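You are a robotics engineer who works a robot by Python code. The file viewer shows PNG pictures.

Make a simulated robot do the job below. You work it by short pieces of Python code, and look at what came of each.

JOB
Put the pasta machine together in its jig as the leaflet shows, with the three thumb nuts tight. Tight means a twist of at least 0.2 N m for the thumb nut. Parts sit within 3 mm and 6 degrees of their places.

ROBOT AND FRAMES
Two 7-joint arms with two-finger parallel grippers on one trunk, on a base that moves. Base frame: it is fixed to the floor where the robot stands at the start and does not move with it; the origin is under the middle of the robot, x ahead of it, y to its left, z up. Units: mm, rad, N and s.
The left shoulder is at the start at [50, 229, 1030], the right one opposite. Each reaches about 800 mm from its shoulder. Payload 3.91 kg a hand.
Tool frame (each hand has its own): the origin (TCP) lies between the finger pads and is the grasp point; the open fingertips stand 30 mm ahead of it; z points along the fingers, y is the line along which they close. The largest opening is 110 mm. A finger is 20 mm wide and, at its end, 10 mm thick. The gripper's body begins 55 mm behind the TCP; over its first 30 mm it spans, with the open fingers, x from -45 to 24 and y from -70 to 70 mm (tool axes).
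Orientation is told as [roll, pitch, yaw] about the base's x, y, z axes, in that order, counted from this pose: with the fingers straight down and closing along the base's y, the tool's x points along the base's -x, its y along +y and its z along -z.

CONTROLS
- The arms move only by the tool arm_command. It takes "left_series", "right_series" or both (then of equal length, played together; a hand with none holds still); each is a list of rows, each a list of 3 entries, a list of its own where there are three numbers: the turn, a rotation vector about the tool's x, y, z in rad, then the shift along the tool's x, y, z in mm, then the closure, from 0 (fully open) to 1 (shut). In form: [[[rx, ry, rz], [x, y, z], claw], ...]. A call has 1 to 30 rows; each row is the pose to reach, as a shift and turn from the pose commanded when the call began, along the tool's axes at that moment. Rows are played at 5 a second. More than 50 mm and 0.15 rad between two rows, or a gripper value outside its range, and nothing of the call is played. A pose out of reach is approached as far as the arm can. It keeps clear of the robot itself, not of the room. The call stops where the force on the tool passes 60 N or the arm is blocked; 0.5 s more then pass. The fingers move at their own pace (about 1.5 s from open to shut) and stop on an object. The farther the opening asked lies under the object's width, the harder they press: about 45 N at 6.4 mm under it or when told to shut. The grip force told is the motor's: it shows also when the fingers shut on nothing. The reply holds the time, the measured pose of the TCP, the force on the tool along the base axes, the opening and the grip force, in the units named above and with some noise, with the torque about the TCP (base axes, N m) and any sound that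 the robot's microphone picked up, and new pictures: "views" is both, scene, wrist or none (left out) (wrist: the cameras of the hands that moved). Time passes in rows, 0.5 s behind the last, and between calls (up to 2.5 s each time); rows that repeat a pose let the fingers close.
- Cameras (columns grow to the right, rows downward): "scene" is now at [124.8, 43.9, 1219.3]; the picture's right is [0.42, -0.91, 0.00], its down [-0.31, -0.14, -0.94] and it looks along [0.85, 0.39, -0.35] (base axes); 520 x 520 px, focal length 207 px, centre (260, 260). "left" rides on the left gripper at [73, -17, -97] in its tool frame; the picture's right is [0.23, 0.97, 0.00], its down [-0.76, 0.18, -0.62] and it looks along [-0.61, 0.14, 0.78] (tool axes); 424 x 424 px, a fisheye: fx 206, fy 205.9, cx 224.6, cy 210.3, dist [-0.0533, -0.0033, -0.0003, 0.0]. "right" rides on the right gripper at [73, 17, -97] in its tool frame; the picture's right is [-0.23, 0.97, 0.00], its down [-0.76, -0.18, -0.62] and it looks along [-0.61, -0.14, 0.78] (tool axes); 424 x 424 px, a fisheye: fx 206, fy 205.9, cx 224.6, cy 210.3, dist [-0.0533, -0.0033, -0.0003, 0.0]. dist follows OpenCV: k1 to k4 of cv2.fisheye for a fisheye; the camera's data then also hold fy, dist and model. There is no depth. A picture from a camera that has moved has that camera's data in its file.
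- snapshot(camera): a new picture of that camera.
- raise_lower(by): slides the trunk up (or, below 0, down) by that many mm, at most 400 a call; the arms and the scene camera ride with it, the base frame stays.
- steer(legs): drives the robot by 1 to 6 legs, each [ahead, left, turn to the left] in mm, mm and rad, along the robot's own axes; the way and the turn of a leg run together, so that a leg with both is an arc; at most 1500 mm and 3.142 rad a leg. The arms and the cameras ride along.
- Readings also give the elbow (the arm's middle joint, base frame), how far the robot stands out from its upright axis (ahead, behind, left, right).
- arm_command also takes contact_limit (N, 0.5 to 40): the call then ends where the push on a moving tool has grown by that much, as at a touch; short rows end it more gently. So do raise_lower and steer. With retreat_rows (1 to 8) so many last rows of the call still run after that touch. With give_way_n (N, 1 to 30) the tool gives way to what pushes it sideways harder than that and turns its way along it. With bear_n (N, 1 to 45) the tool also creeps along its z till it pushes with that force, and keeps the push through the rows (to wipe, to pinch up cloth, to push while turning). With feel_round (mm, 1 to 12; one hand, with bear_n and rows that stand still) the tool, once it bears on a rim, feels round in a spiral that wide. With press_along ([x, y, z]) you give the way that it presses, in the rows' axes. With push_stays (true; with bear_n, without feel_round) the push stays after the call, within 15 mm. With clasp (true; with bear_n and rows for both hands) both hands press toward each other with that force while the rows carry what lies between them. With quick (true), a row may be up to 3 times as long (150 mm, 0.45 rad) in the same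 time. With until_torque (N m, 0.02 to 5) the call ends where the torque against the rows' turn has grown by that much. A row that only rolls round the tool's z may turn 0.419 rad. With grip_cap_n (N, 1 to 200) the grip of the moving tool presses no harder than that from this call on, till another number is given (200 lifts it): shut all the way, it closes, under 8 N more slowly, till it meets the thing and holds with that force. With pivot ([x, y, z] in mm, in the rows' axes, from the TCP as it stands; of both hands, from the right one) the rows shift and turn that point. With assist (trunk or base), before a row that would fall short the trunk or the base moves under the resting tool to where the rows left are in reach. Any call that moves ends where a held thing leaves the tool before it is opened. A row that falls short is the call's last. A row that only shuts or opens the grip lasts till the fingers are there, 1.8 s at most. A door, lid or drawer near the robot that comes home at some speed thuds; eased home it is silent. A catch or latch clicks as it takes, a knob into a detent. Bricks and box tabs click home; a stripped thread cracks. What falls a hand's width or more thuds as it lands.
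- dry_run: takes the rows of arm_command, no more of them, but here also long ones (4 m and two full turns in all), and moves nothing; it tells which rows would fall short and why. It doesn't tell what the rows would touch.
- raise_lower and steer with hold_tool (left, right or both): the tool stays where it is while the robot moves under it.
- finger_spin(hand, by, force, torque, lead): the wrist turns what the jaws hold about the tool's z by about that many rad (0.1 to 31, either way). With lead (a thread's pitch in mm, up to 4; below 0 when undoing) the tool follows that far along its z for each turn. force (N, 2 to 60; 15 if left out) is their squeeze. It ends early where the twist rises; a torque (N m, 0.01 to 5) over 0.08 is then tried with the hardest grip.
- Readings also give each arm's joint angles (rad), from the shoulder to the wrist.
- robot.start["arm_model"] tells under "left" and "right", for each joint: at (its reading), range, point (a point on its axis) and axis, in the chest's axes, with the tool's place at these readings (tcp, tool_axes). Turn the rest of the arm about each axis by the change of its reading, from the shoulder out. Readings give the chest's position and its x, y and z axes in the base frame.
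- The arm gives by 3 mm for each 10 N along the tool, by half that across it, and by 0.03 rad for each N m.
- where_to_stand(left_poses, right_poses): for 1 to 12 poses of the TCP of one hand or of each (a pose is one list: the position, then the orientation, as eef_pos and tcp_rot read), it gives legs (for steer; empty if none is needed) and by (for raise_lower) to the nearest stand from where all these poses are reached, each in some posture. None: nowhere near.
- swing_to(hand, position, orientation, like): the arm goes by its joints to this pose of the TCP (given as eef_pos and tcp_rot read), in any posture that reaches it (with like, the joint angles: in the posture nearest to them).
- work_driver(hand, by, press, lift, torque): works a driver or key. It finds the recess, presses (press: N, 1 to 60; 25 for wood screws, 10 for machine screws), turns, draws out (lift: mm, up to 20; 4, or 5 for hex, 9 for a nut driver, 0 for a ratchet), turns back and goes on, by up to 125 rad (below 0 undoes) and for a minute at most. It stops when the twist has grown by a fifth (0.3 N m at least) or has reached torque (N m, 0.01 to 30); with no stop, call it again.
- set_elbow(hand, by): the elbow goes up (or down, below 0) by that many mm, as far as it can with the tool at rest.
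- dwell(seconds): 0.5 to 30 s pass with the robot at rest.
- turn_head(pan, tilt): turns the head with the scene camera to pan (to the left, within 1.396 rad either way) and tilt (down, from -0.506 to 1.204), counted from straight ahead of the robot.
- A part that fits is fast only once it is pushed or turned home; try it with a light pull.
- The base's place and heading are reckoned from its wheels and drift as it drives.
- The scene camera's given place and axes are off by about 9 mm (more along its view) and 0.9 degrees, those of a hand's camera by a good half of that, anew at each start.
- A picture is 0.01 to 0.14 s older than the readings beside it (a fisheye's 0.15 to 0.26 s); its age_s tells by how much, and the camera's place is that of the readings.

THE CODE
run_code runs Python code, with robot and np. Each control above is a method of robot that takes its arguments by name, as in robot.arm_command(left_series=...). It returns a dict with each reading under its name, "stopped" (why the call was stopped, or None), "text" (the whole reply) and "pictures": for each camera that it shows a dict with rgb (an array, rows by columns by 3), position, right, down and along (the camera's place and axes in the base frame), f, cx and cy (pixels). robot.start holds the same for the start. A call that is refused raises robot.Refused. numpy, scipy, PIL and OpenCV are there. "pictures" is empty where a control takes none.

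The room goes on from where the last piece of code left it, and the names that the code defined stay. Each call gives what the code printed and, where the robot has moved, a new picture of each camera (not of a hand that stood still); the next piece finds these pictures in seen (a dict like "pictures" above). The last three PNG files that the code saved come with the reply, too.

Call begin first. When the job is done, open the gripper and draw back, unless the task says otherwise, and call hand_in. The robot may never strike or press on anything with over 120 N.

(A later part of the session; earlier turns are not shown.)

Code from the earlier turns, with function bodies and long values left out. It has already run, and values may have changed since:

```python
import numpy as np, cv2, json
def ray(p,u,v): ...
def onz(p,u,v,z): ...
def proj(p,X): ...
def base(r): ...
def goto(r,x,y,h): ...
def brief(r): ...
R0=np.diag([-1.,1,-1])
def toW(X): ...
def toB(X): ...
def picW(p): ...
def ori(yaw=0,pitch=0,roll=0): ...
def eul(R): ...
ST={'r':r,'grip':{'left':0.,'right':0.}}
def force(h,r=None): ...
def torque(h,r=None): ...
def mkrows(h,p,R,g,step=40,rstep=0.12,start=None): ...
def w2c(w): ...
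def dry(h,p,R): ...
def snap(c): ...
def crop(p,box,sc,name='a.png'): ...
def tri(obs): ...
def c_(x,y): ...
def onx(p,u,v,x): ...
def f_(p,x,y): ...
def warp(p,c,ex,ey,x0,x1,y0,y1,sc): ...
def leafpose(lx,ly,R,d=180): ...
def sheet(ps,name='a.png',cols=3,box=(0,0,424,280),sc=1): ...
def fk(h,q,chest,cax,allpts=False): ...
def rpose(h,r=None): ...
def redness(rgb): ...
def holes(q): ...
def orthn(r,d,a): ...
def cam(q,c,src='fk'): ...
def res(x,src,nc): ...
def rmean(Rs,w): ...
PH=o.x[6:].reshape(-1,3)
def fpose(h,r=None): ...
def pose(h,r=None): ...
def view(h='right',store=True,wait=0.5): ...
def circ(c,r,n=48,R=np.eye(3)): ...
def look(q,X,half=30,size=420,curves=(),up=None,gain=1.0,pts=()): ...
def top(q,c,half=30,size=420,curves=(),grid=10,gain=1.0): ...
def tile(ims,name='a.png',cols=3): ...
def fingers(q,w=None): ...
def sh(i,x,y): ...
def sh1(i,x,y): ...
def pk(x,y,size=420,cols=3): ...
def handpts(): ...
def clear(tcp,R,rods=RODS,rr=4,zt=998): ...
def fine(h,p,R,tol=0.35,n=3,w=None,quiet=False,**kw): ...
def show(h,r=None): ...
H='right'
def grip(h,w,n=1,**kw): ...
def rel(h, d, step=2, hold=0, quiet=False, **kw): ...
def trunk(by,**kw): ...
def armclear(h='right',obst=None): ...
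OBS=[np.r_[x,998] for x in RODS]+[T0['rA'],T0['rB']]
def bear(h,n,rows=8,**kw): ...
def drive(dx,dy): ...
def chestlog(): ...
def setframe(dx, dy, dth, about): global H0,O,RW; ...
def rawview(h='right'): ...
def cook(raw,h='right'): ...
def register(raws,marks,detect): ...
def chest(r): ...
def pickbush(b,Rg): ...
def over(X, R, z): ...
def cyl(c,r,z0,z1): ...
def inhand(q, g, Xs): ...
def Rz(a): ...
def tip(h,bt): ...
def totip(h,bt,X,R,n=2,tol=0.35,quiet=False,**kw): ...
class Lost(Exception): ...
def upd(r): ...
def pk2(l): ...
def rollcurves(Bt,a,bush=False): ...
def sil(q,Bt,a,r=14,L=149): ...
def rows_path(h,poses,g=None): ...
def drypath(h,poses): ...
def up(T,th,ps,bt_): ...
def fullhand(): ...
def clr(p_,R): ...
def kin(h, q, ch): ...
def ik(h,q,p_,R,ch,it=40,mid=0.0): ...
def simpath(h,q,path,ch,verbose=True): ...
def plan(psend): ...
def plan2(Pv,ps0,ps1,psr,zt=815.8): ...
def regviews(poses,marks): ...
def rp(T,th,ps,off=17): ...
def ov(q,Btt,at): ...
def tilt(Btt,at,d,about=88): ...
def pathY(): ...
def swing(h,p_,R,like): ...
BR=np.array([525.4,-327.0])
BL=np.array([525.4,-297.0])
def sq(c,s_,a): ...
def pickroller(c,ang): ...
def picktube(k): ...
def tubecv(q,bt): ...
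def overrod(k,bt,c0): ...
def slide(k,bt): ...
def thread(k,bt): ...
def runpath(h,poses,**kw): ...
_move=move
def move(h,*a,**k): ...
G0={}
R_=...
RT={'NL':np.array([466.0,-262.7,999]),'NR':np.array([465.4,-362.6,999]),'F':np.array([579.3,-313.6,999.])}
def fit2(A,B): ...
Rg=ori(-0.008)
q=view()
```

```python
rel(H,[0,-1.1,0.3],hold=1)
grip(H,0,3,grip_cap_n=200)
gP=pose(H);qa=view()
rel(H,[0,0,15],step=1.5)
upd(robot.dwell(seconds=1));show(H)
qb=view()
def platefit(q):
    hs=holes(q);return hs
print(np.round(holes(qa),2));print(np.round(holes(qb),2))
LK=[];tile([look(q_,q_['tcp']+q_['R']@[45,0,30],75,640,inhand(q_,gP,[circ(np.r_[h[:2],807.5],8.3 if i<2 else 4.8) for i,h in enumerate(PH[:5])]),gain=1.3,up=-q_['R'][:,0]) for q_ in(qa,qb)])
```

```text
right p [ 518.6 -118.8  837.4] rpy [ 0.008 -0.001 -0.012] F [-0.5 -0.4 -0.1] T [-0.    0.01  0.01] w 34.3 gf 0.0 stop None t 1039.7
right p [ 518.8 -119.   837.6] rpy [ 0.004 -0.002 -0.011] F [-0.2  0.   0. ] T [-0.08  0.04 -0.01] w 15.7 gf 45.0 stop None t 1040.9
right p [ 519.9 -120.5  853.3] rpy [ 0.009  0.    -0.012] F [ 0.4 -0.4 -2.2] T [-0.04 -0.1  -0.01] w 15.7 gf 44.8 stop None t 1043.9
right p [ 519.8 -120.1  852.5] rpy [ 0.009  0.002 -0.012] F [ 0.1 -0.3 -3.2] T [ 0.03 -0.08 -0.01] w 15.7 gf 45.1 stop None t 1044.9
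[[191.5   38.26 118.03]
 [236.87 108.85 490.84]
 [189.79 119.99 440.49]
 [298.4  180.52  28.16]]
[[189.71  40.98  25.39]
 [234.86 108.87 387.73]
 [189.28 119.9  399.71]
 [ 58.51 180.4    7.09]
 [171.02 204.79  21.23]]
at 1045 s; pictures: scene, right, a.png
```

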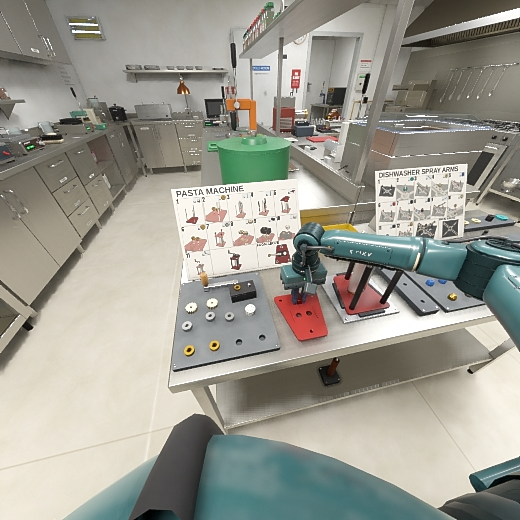

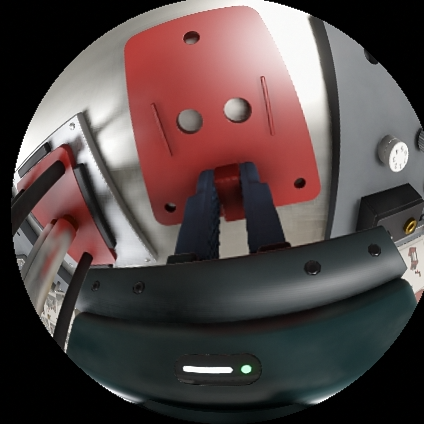

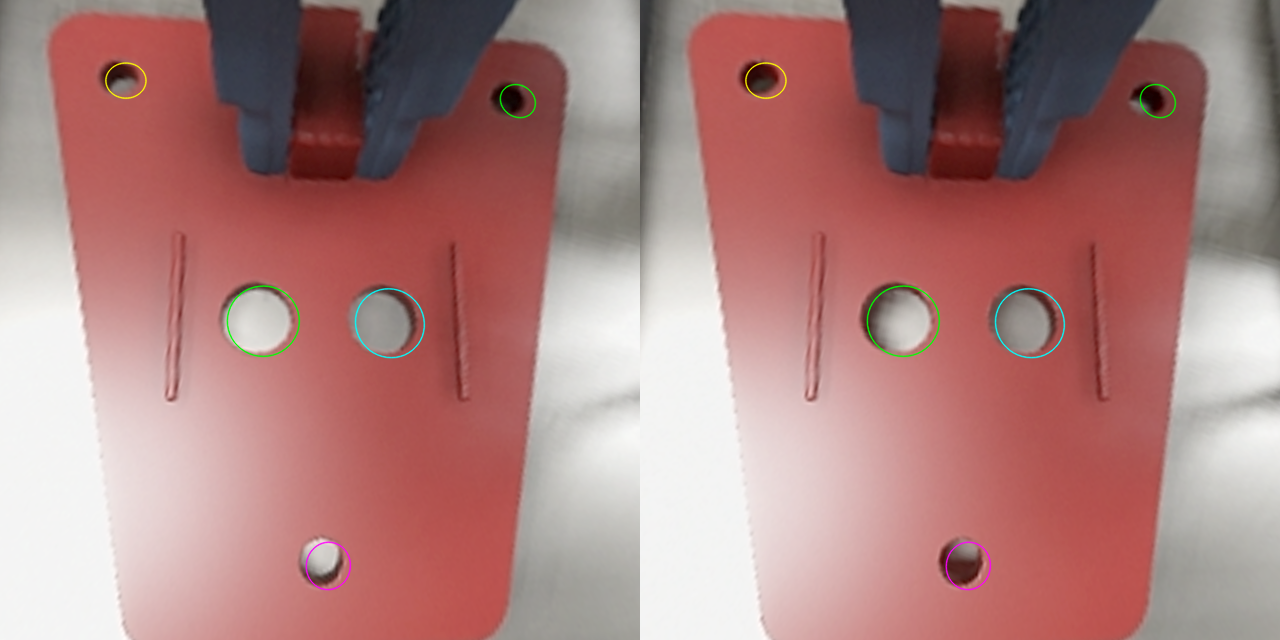

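```python
def intool(ob,zt):
    q,u,v=ob;d=q['R'].T@ray(q,u,v);o=q['R'].T@(q['position']-q['tcp']);return o+d*(zt-o[2])/d[2]
HT={k:intool(pk(x,y,640,2),30.2) for k,(x,y) in dict(NR=(760,78),NL=(1150,99),R=(897,319),L=(1025,321),F=(962,562)).items()}
for k in HT: print(k,HT[k].round(2))
def platepose(z):
    A=np.array([R0@HT[k] for k in('NL','NR','F')]);th,t,e=fit2(A,[RT[k] for k in('NL','NR','F')])
    return np.r_[t,z+36.2],th,e     # z: underside of the plate
pP,thP,e=platepose(1016);thP=thP if thP<0 else thP-2*np.pi;print(pP,thP,e)
path=[(np.array([510,-115,920.]),ori(-0.01))]+[(np.array([510-12*i,-110,925.]),ori(thP*i/4)) for i in range(1,5)]
runpath(H,path,step=10,rstep=0.07)
RPl=ori(thP)
runpath(H,[(np.array([465,-130,1062.]),RPl),(np.r_[pP[:2],1062],RPl)],step=12,contact_limit=5)
fine(H,pP,RPl,step=3,contact_limit=3);armclear(obst=OBS[:3])
q=view();LK=[]
def holecv(q): return [circ(q['tcp']+q['R']@HT[k],8.3 if k in'LR' else 4.6,R=q['R']) for k in HT]
tile([look(q,[520,-312,1020],75,900,holecv(q),pts=list(RT.values())+[[525,-297.6,1011],[525.7,-328.6,1011]],gain=1.2)])
S=snap('scene');crop(S,(320,190,450,330),7,'b.png')
```

```text
NR [-14.7   49.44  30.2 ]
NL [-15.34 -50.48  30.2 ]
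R [44.99 14.67 30.2 ]
L [ 44.92 -15.54  30.2 ]
F [98.29 -0.46 30.2 ]
[ 480.81357784 -313.25029848 1052.2       ] -3.151079463945958 [[-0.04985885  0.07164061]
 [ 0.24375302  0.05588088]
 [-0.19389417 -0.12752149]]
right p [ 462.2 -109.7  924.8] rpy [-0.001 -0.001  3.134] F [ 0.7 -0.  -2.6] T [0.   0.09 0.04] w 15.7 gf 44.4 stop None t 1057.5
right p [ 481.2 -314.7 1060. ] rpy [-0.002 -0.001  3.135] F [-0.6  0.4 -3.6] T [0.01 0.11 0.  ] w 15.7 gf 44.8 stop None t 1070.8
right p [ 481.6 -312.8 1052.1] rpy [0.001 0.004 3.139] F [ 0.4 -0.5 -3.6] T [-0.02  0.1   0.04] w 15.7 gf 45.0 stop None t 1073.7
elbow [ 211. -417. 1160.] wrist [ 480. -312. 1243.] dist [242, 230, 264]
at 1074 s; pictures: scene, right, a.png, b.png
```

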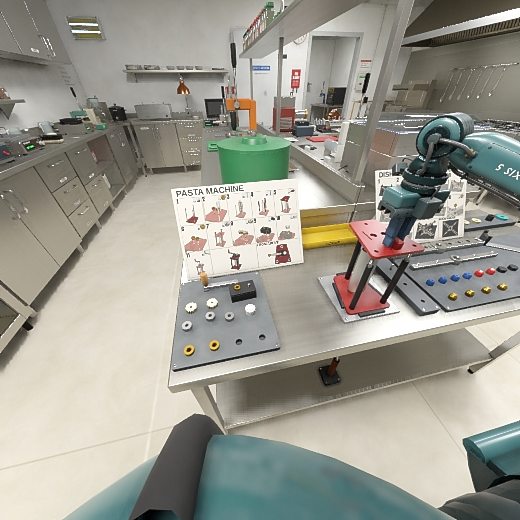

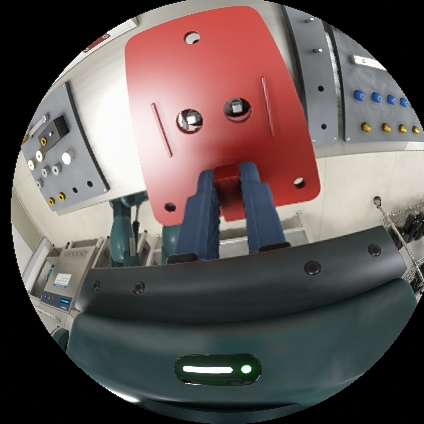

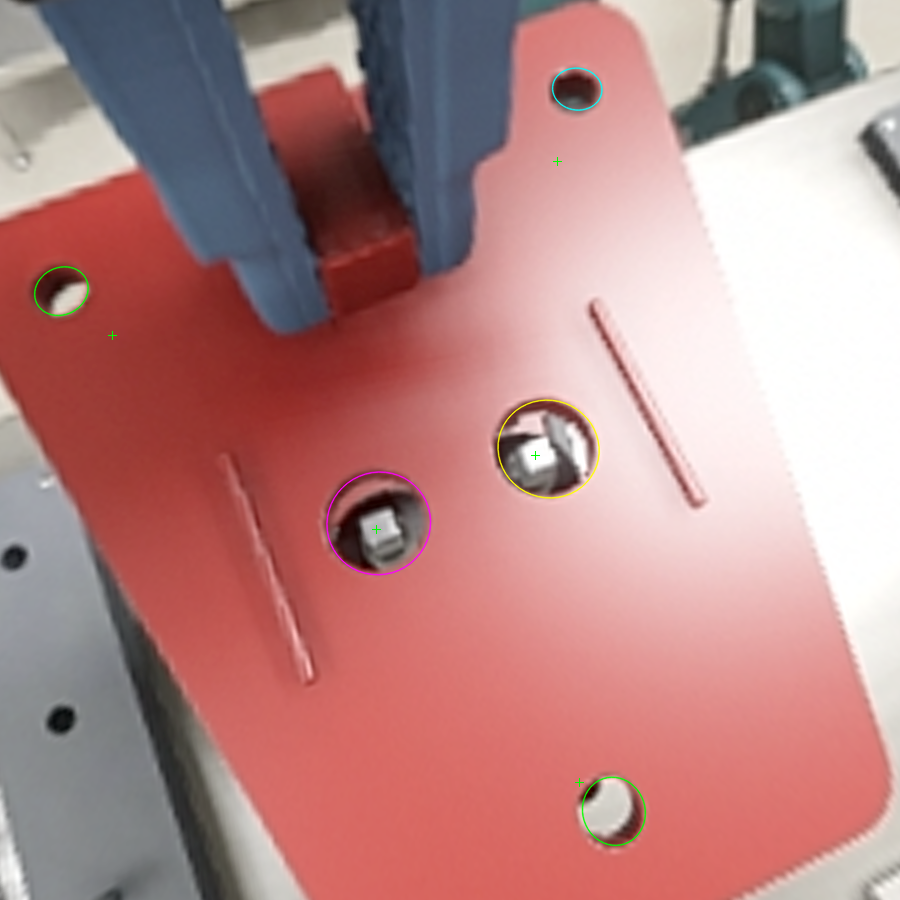

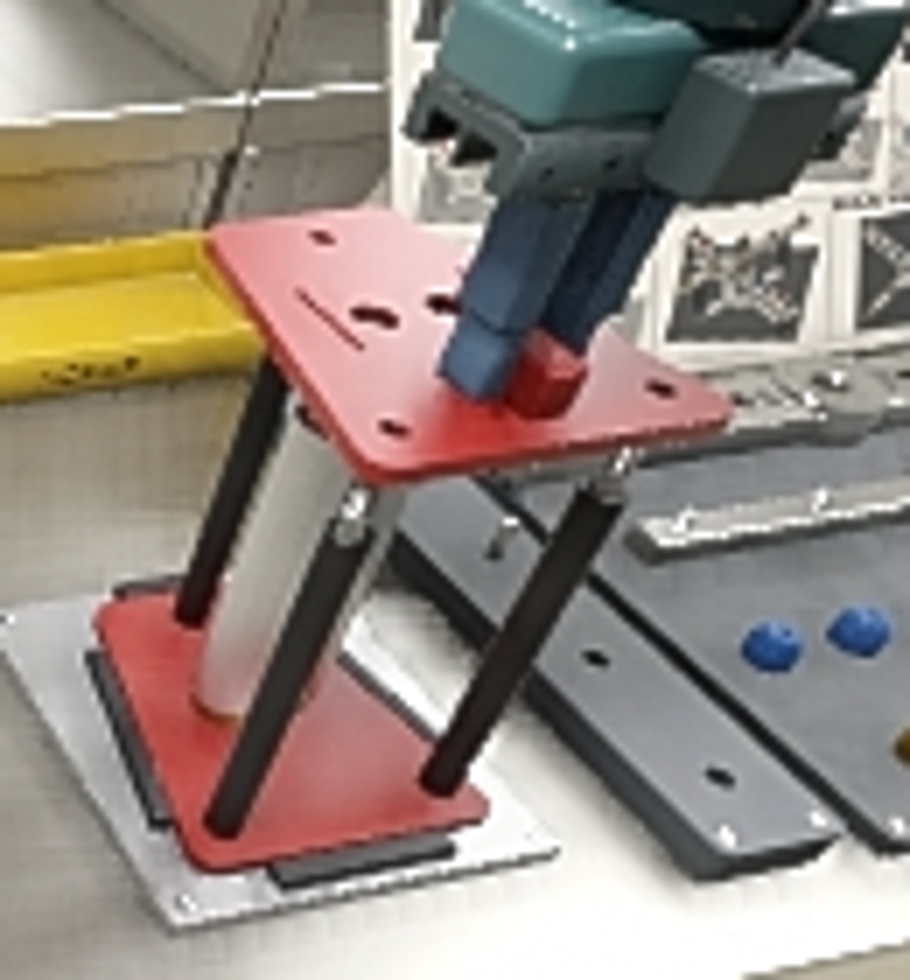

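```python
def platestate():
    p_,R_=pose(H);return {k:(p_+R_@(HT[k]+[0,0,6])-RT[k]).round(2).tolist() for k in RT}
pP,_,_=platepose(1002.5)
r=fine(H,pP,RPl,step=1.5,contact_limit=2.5,tol=0.25);print(platestate())
q=view();LK=[]
tile([look(q,RT[k]+[0,0,5],12,420,[circ(q['tcp']+q['R']@HT[k],4.6),circ(q['tcp']+q['R']@(HT[k]+[0,0,6]),4.6),circ(RT[k],3.5)],gain=1.2) for k in RT]+[look(q,RT[k]+[0,0,5],12,420,gain=1.2) for k in RT])
```

```text
right p [ 480.7 -314.2 1038.6] rpy [0.002 0.001 3.132] F [-0.2 -0.1 -2. ] T [-0.01  0.04  0.05] w 15.7 gf 45.1 stop stopped in row 9 (right hand): the force on the tool changed by as much as was asked; the commanded pose now lies on the row's line, as far along as the tool got t 1077.0
    ["stopped in row 9 (right hand): the force on the tool changed by as much as was asked; the commanded pose now lies on the row's line, as far along as the tool got"]
{'NL': [-0.08, -0.9, 3.29], 'NR': [0.15, -0.92, 3.45], 'F': [-0.26, -1.17, 3.49]}
at 1078 s; pictures: scene, right, a.png
```

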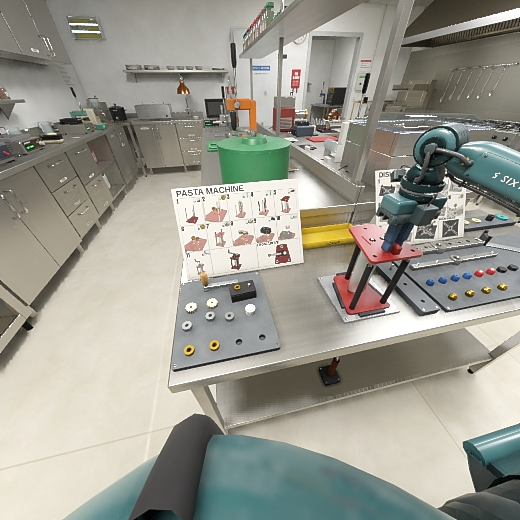

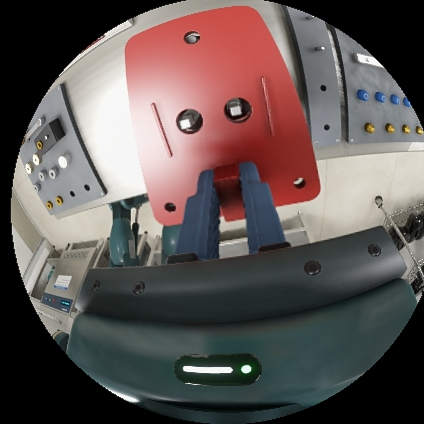

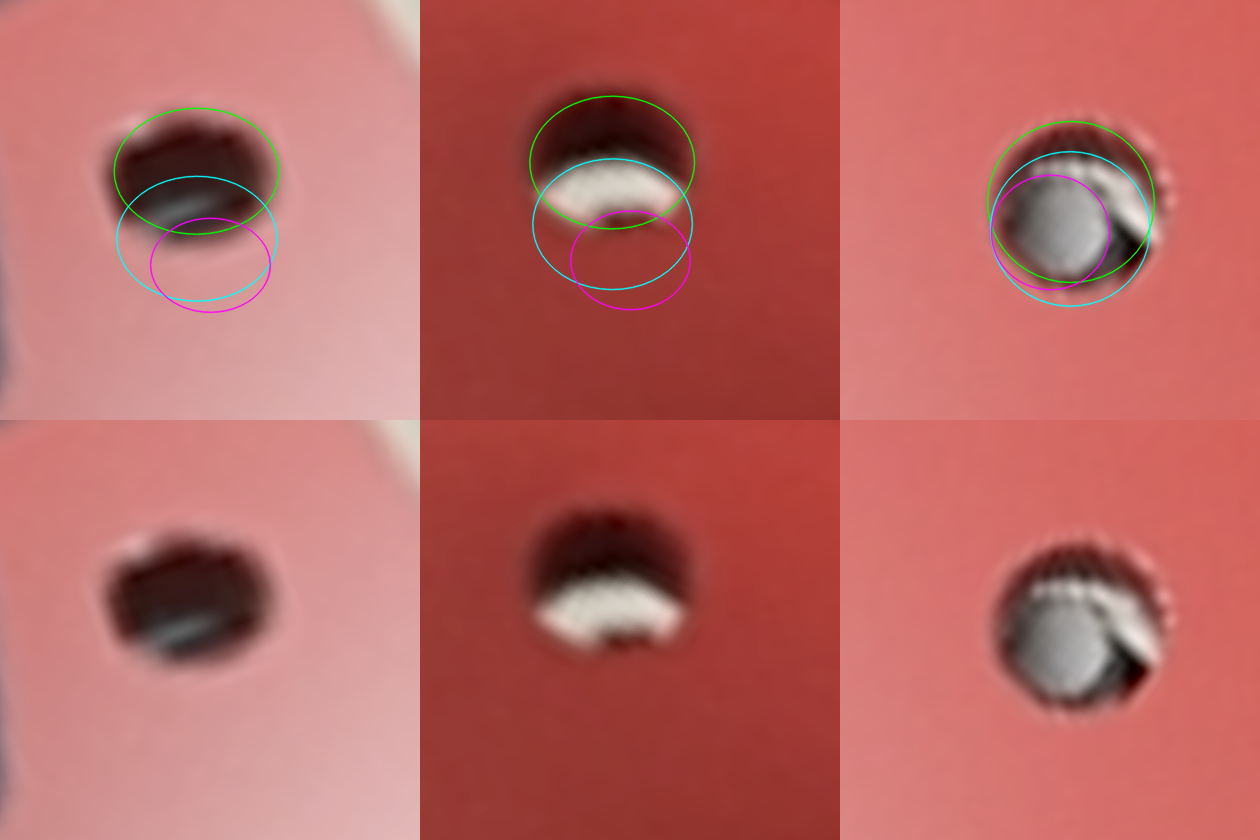

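```python
for i in range(3):
    e=np.mean(list(platestate().values()),0)
    if np.linalg.norm(e[:2])<0.3:break
    rel(H,[-e[0],-e[1],0.3],hold=1,quiet=True)
print(platestate())
r=rel(H,[0,0,-14],step=0.6,contact_limit=4);print(platestate())
```

```text
{'NL': [0.03, 0.28, 3.04], 'NR': [0.21, 0.27, 3.1], 'F': [-0.18, -0.04, 2.9]}
right p [ 481.1 -313.3 1025.2] rpy [ 0.001 -0.001  3.133] F [-0.   0.1 -2.6] T [0.04 0.11 0.01] w 15.7 gf 44.9 stop None t 1083.0
{'NL': [0.2, -0.07, -10.05], 'NR': [0.54, -0.09, -9.92], 'F': [0.08, -0.22, -10.12]}
at 1083 s; pictures: scene, right
```

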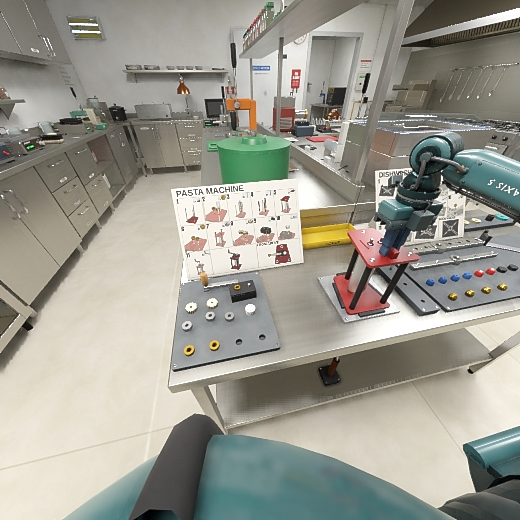

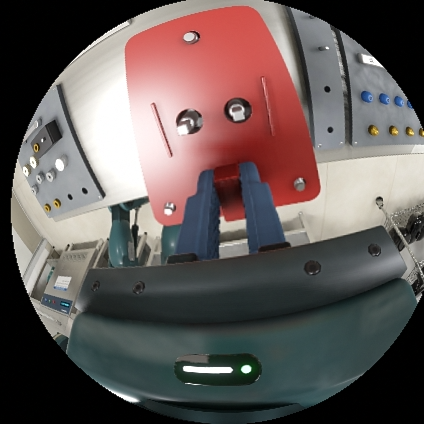

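```python
r=rel(H,[0,0,-15],step=0.6,contact_limit=6);print(platestate())
bear(H,8,4);print(platestate())
```

```text
right p [ 480.9 -313.3 1017.6] rpy [ 0.001 -0.001  3.131] F [ 1.   1.1 -2.6] T [ 0.02 -0.    0.04] w 15.7 gf 45.0 stop stopped in row 19 (right hand): the force on the tool changed by as much as was asked; the commanded pose now lies on the row's line, as far along as the tool got t 1087.4
    ["stopped in row 19 (right hand): the force on the tool changed by as much as was asked; the commanded pose now lies on the row's line, as far along as the tool got"]
{'NL': [0.03, 0.02, -17.65], 'NR': [0.21, 0.0, -17.54], 'F': [-0.18, -0.31, -17.71]}
right p [ 481.2 -313.1 1018.2] rpy [ 0.001 -0.     3.131] F [ 0.6 -0.5  3.5] T [0.06 0.13 0.01] w 15.7 gf 44.2 stop None t 1088.3
{'NL': [0.42, 0.2, -17.05], 'NR': [0.6, 0.18, -16.95], 'F': [0.22, -0.13, -17.0]}
at 1088 s; pictures: scene, right
```

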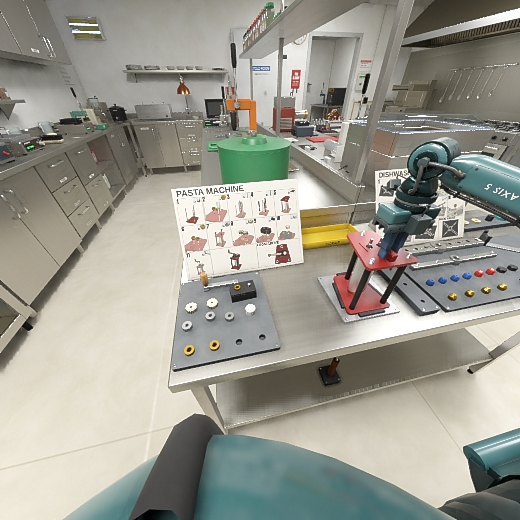

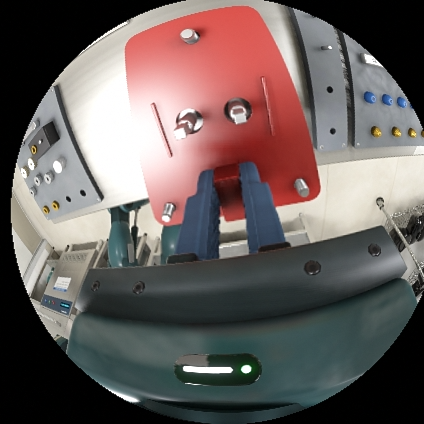

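```python
rel(H,[0,0,2],step=1,quiet=True)
grip(H,36,3)
rel(H,[0,0,45],step=6)
J0=[]
for p_,R_ in [([457,-300,1050],ori(-3.14)),([511,-381,1050],ori(-1.57)),([570,-325,1052],ori(-0.2,-0.1)),([520,-300,1055],ori(-1.3,0))]:
    move(H,p_,R_,w=110,rstep=0.145,quiet=True);J0.append(view())
ZP=987.7;UL=np.array([525.7,-298.0]);UR=np.array([525.6,-328.2])
LK=[]
tile([look(q,[525,-313,995],36,640,[circ(np.r_[UL,ZP],8.3),circ(np.r_[UR,ZP],8.3)],pts=[np.r_[UL,1011],np.r_[UR,1011]],gain=1.2) for q in J0],cols=2)
```

```text
right p [ 481.5 -313.2 1018.2] rpy [0.001 0.001 3.131] F [ 0.3  0.7 -0.6] T [-0.02 -0.01 -0.03] w 35.5 gf 0.0 stop None t 1090.5
right p [ 480.9 -313.2 1062.3] rpy [0.001 0.001 3.131] F [-0.9  0.  -0.2] T [ 0.01  0.02 -0.03] w 35.5 gf 0.2 stop None t 1092.5
at 1103 s; pictures: scene, right, a.png
```

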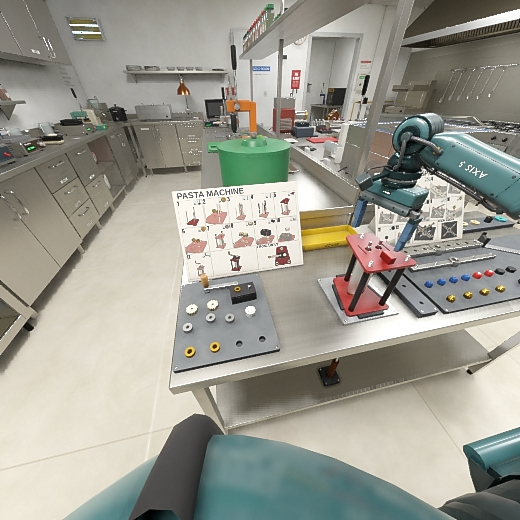

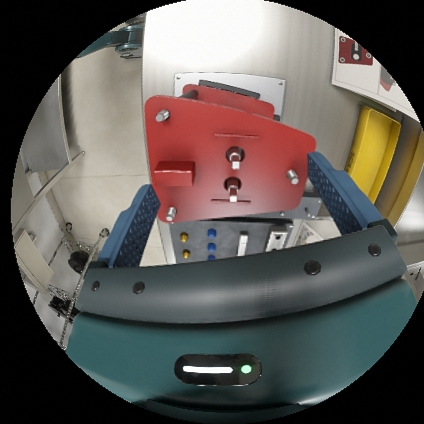

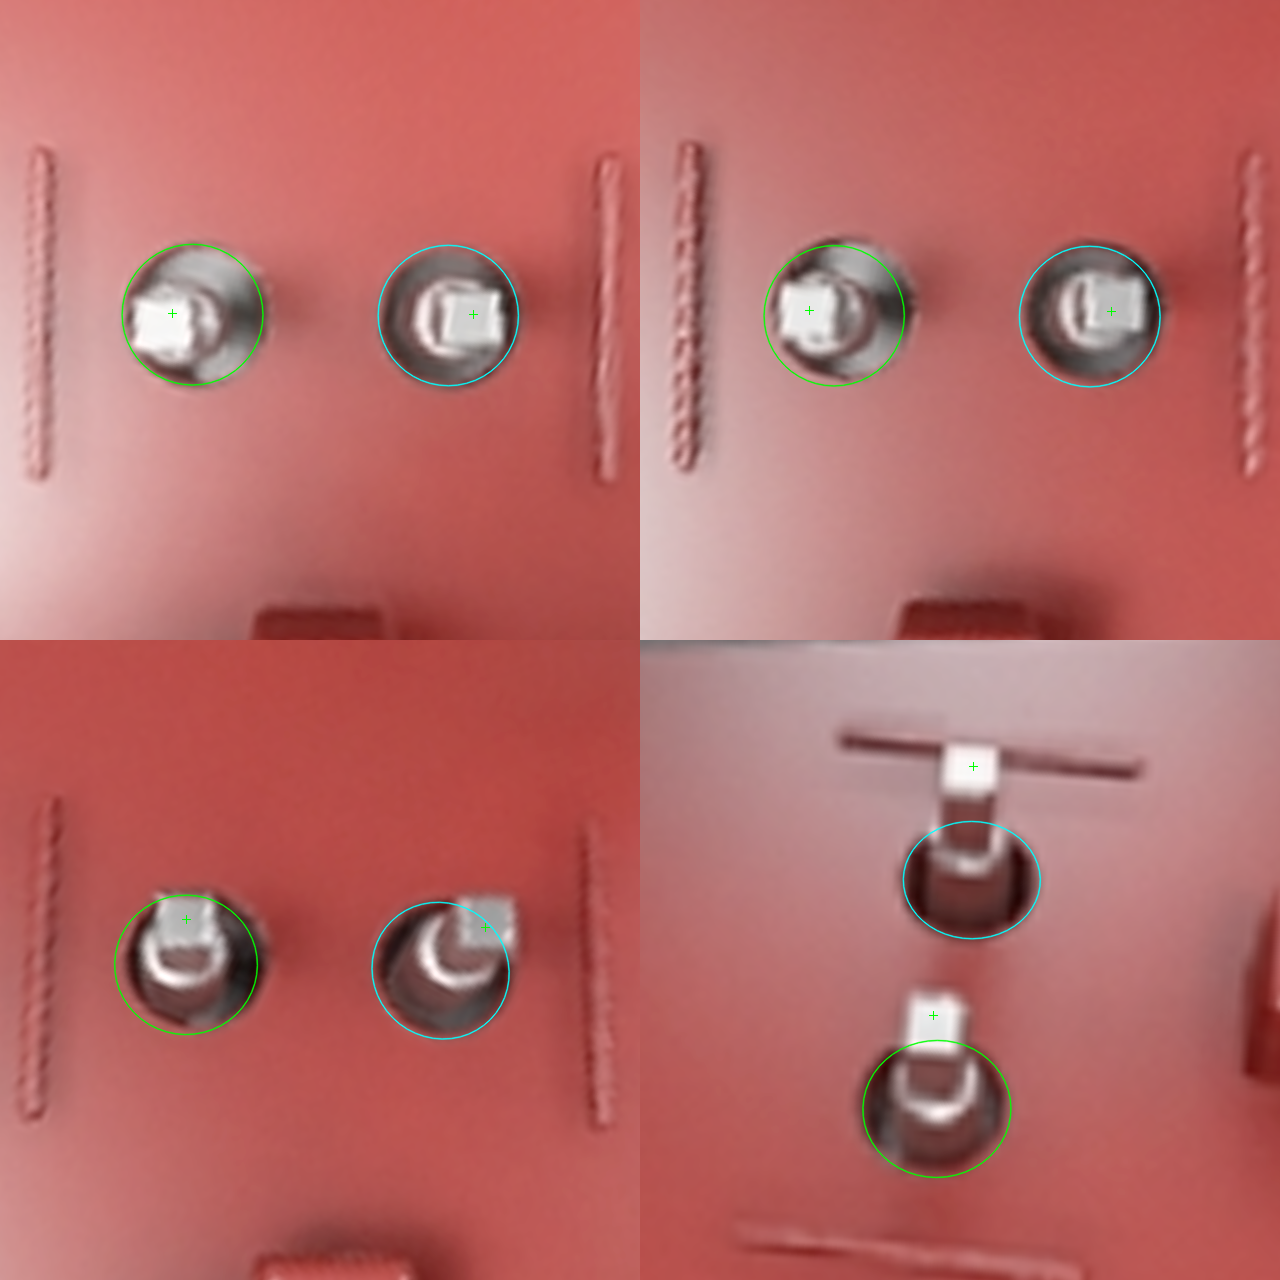

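```python
UL=np.array([525.9,-298.5]);UR=np.array([525.9,-328.4])
Rg=ori(-1.571)
move(H,[480,-120,1060],Rg,w=42,quiet=True)
trunk(-50)
b3=np.array([435.9,127.9]);b4=np.array([436.5,188.0])
print(dry(H,[*b4,847],Rg)['text'])
move(H,[440,110,930],Rg,quiet=True)
fine(H,[*b3,865],Rg);armclear(obst=OBS[:3])
q=view();LK=[]
tile([look(q,[*b,825.3],25,600,[circ([*b,825.3],12),circ([*b,815.8],12)],gain=1.2) for b in(b3,b4)])
```

```text
trunk -50.0 [1113.5, 18.9, 1107.2] 1057.3157894736844 None
every row is in reach
right p [434.9 128.2 865.5] rpy [-0.005  0.004 -1.575] F [0.1 0.1 0.6] T [-0.   -0.05  0.02] w 42.1 gf 0.1 stop None t 1109.6
elbow [ 389. -169. 1063.] wrist [ 436.  128. 1056.] dist [137, 218, 247]
at 1110 s; pictures: scene, right, left, a.png
```

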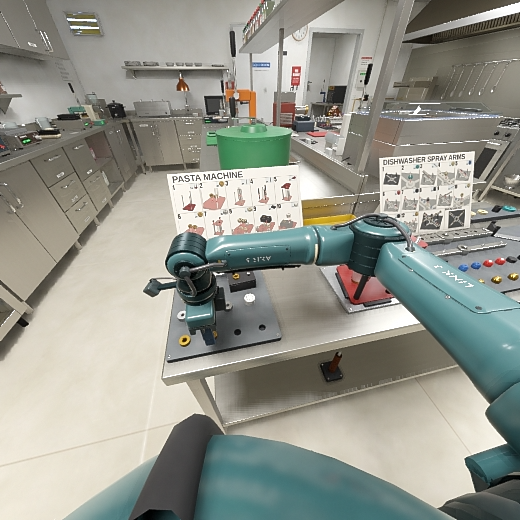

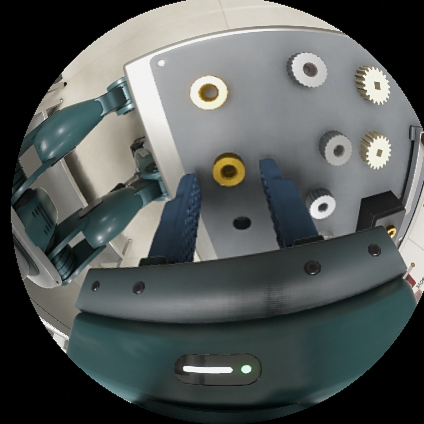

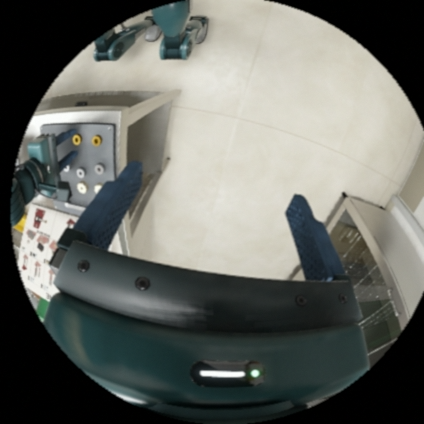

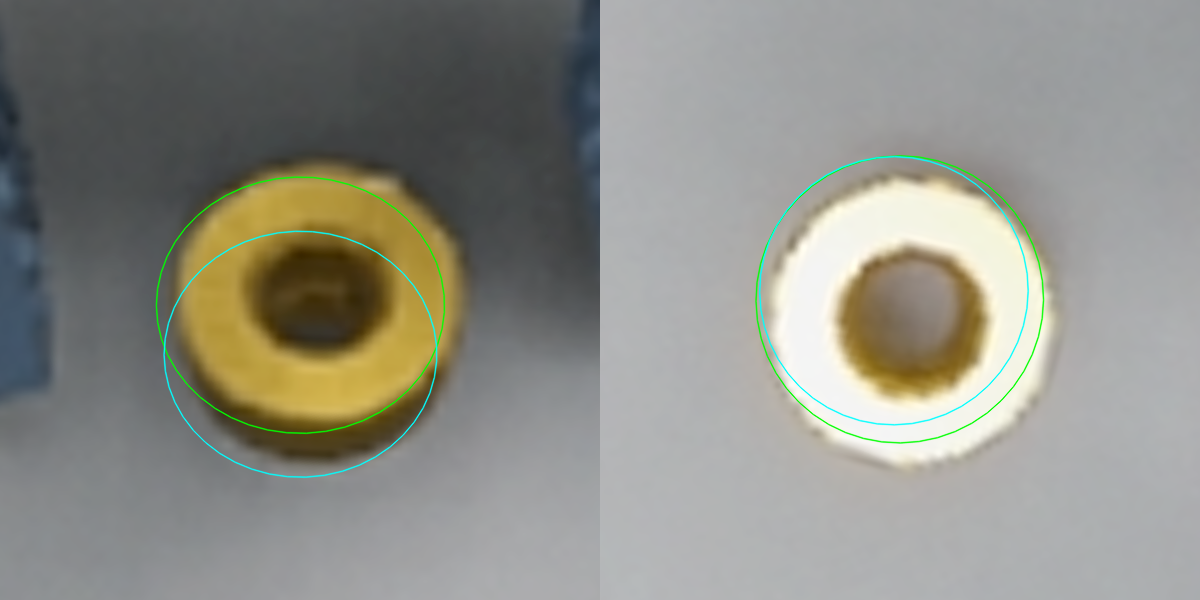

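```python
def pz(x,y,z,size=600,cols=3): return onz(*pk(x,y,size,cols),z)
b3=pz(319,292,825.3)[:2];b4=pz(912,321,825.3)[:2];print(b3,b4)
upd(robot.set_elbow(hand=H,by=70));armclear(obst=OBS[:3])
LK=[];im=pickbush(b3,Rg);armclear(obst=OBS[:3])
def carry(X,R,via=True,z=1075,step=18):
    p_,R_=pose(H)
    return runpath(H,[(np.r_[p_[:2],930],R_),(np.array([480,-90,z]),R),(np.r_[X[:2],z],R)],step=step,rstep=0.08)
carry(UR,Rg,z=1068);armclear(obst=OBS[:3])
fine(H,[*UR,1056],Rg,step=3,contact_limit=3)
q=view()
tile([im,look(q,np.r_[UR,1011],30,600,[circ(np.r_[UR,ZP],8.3)],pts=[np.r_[UR,1011],np.r_[UL,1011]],gain=1.2)])
```

```text
[434.20827298 127.42900646] [434.73668173 186.99693326]
elbow [ 392. -160. 1127.] wrist [ 435.  128. 1054.] dist [180, 251, 273]
right p [433.  126.9 845.2] rpy [-0.006  0.007 -1.562] F [-0.3 -0.   0.8] T [ 0.01 -0.01  0.  ] w 42.1 gf 0.0 stop None t 1115.2
right p [434.6 126.5 845.4] rpy [-0.004  0.009 -1.564] F [ 0.6  0.8 -0.1] T [ 0.04 -0.03  0.  ] w 21.9 gf 26.2 stop None t 1116.8
right p [432.8 127.  860.4] rpy [-0.005  0.007 -1.563] F [-0.5  0.2 -0.6] T [-0.01  0.02  0.02] w 21.9 gf 26.2 stop None t 1118.7
right p [433.1 126.4 892.6] rpy [-0.005  0.007 -1.564] F [ 0.6  0.5 -0.6] T [-0.01 -0.    0.01] w 21.9 gf 26.4 stop None t 1119.9
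elbow [ 391. -167. 1140.] wrist [ 434.  125. 1083.] dist [187, 253, 278]
right p [ 527.6 -328.3 1067.4] rpy [ 0.    -0.007 -1.572] F [-0.9  0.5  0.1] T [-0.01 -0.    0.01] w 21.9 gf 26.4 stop None t 1127.7
elbow [ 245. -391. 1174.] wrist [ 527. -327. 1258.] dist [249, 232, 265]
right p [ 526.6 -328.8 1056.1] rpy [ 0.003  0.001 -1.571] F [-0.5 -0.9 -0.4] T [-0.02  0.04  0.  ] w 21.9 gf 26.0 stop None t 1130.6
at 1131 s; pictures: scene, right, a.png
```

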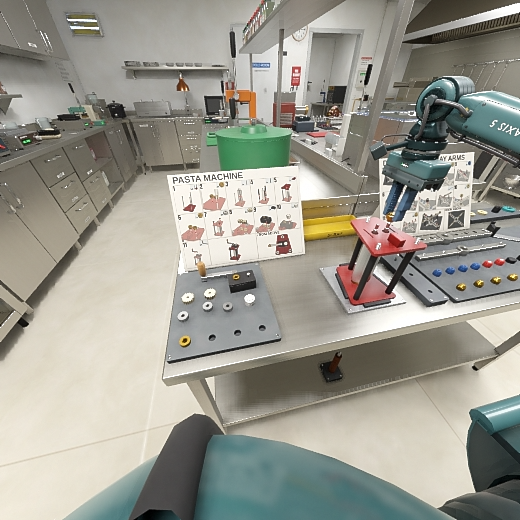

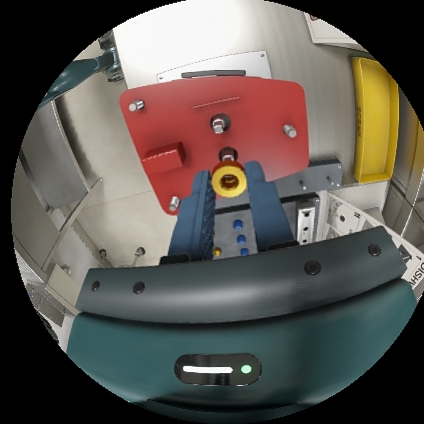

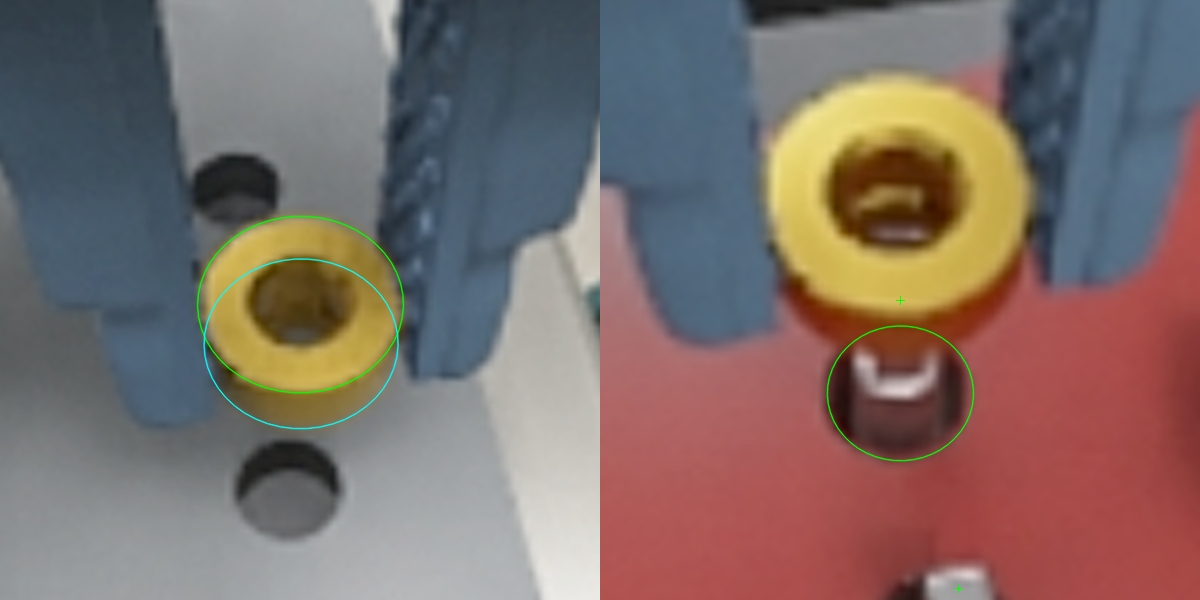

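```python
def down(h,X,z,R,step=1,lim=4):
    r=move(h,[X[0],X[1],z],R,step=step,contact_limit=lim);return r
tg=np.array([526.2,-329.2])
fine(H,[*tg,1052],Rg,step=2,contact_limit=3)
r=down(H,tg,1030,Rg)
if not r['stopped']: r=down(H,tg,1014,Rg,0.7)
```

```text
right p [ 525.6 -329.2 1051.4] rpy [ 0.001  0.001 -1.572] F [0.  0.5 0.2] T [-0.02  0.   -0.01] w 21.9 gf 26.4 stop None t 1134.0
right p [ 526.2 -328.5 1030.5] rpy [-0.001 -0.009 -1.571] F [-0.  -0.4 -0.1] T [ 0.02 -0.01  0.02] w 21.9 gf 25.7 stop None t 1138.8
right p [ 526.2 -329.2 1020.1] rpy [ 0.002  0.001 -1.571] F [0.  0.4 0.7] T [0.03 0.01 0.  ] w 21.9 gf 25.7 stop stopped in row 19 (right hand): the force on the tool changed by as much as was asked; the commanded pose now lies on the row's line, as far along as the tool got t 1143.1
    ["stopped in row 19 (right hand): the force on the tool changed by as much as was asked; the commanded pose now lies on the row's line, as far along as the tool got"]
at 1143 s; pictures: scene, right
```

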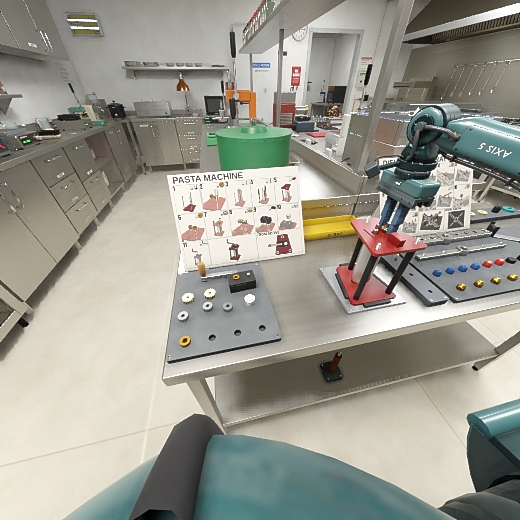

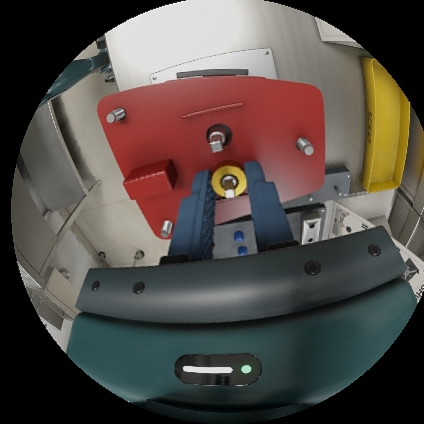

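```python
bear(H,8,5)
rel(H,[0,0,2],step=1,quiet=True)
grip(H,32,2)
r=rel(H,[0,0,-7],step=0.5,contact_limit=4)
rel(H,[0,0,42],step=5)
q=view();LK=[]
tile([look(q,np.r_[UR,997],30,600,[circ(np.r_[UR,997.2],12),circ(np.r_[UL,ZP],8.3)],pts=[np.r_[UR,1011],np.r_[UL,1011]],gain=1.2)])
```

```text
right p [ 526.3 -328.6 1020.1] rpy [ 0.004 -0.    -1.569] F [-0.5 -1.8  7. ] T [-0.01  0.05  0.  ] w 21.9 gf 26.6 stop None t 1144.2
right p [ 526.2 -329.3 1018.1] rpy [-0.001  0.003 -1.571] F [0.1 0.2 0.4] T [-0.02 -0.05  0.03] w 32.2 gf 0.0 stop None t 1146.0
right p [ 526.2 -329.1 1017.6] rpy [-0.     0.001 -1.57 ] F [-0.2 -0.2  0.1] T [-0.01 -0.02 -0.02] w 32.2 gf 0.0 stop stopped in row 6 (right hand): the force on the tool changed by as much as was asked; the commanded pose now lies on the row's line, as far along as the tool got t 1147.7
    ["stopped in row 6 (right hand): the force on the tool changed by as much as was asked; the commanded pose now lies on the row's line, as far along as the tool got"]
right p [ 526.2 -328.7 1058. ] rpy [-0.002  0.001 -1.57 ] F [ 0.9 -0.6  0.3] T [-0.01  0.01 -0.02] w 32.2 gf 0.0 stop None t 1149.9
at 1150 s; pictures: scene, right, a.png
```

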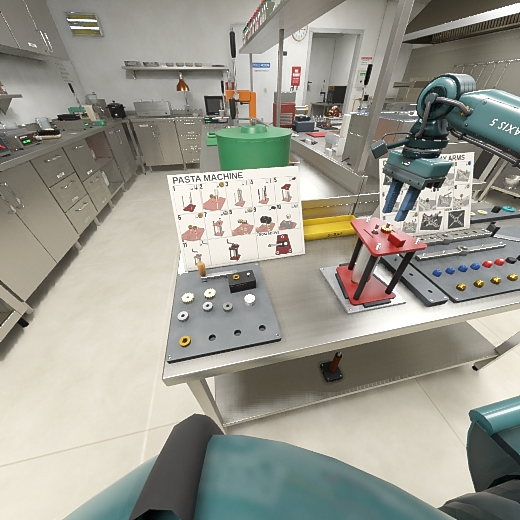

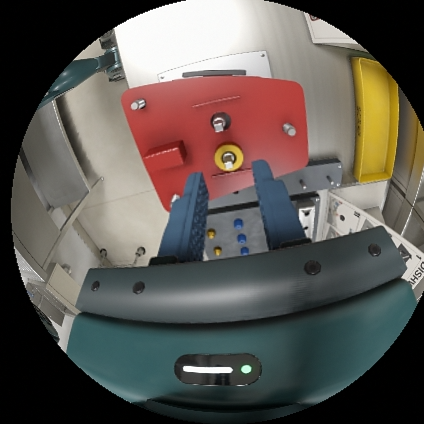

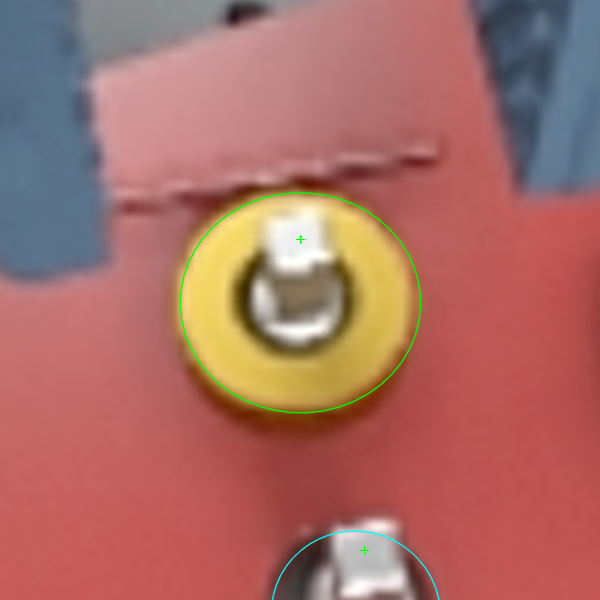

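```python
def totray(X,R,w,z=930):
    p_,R_=pose(H);ST['grip'][H]=w2c(w)
    r=runpath(H,[(np.r_[p_[:2],1075],R_),(np.array([480,-90,1075.]),R),(np.r_[X[:2],z],R)],step=35,rstep=0.14);armclear(obst=OBS[:3]);return r
totray(b4,Rg,42)
fine(H,[*b4,865],Rg);armclear(obst=OBS[:3])
q=view();LK=[];im0=look(q,[*b4,825.3],25,420,[circ([*b4,825.3],12),circ([*b4,815.8],12)],gain=1.2)
im=pickbush(b4,Rg)
carry(UL,Rg,z=1068)
fine(H,[*UL,1056],Rg,step=3,contact_limit=3)
q=view()
tile([im,look(q,np.r_[UL,1011],30,600,[circ(np.r_[UL,ZP],8.3)],pts=[np.r_[UR,1011],np.r_[UL,1011]],gain=1.2)]);tile([im0],'b.png')
```

```text
right p [435.3 187.  929.6] rpy [-0.003 -0.001 -1.572] F [0.1 0.2 0. ] T [ 0.03  0.02 -0.02] w 42.2 gf 0.0 stop None t 1154.5
elbow [ 389. -108. 1154.] wrist [ 435.  187. 1120.] dist [232, 308, 320]
right p [435.2 185.8 865.8] rpy [-0.004  0.001 -1.571] F [ 0.1  0.1 -0.5] T [0.01 0.01 0.01] w 42.2 gf 0.0 stop None t 1156.8
elbow [ 392. -105. 1120.] wrist [ 435.  186. 1057.] dist [212, 294, 305]
right p [435.2 186.8 846.9] rpy [ 0.007 -0.006 -1.574] F [-0.2  0.   0.1] T [-0.02 -0.01 -0.03] w 42.2 gf 0.0 stop None t 1161.3
right p [435.2 186.6 847. ] rpy [ 0.006 -0.006 -1.569] F [-0.1  0.7  0. ] T [-0.    0.03 -0.03] w 22.1 gf 26.7 stop None t 1162.9
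right p [435.  187.1 862.1] rpy [ 0.006 -0.007 -1.569] F [-0.8 -0.6 -0.9] T [-0.04  0.   -0.01] w 22.1 gf 26.5 stop None t 1165.2
right p [435.5 186.8 892.6] rpy [ 0.007 -0.007 -1.568] F [-0.2  0.3 -0.3] T [0.02 0.02 0.  ] w 22.1 gf 26.4 stop None t 1166.2
right p [ 525.8 -299.  1066.8] rpy [ 0.002 -0.    -1.572] F [ 0.2 -0.7 -0.2] T [ 0.01 -0.04 -0.01] w 22.1 gf 25.5 stop None t 1174.2
right p [ 525.6 -298.2 1055.5] rpy [ 0.002  0.    -1.572] F [-0.1 -0.5 -0.1] T [ 0.01 -0.01  0.02] w 22.1 gf 25.8 stop None t 1177.1
at 1178 s; pictures: scene, right, a.png, b.png
```

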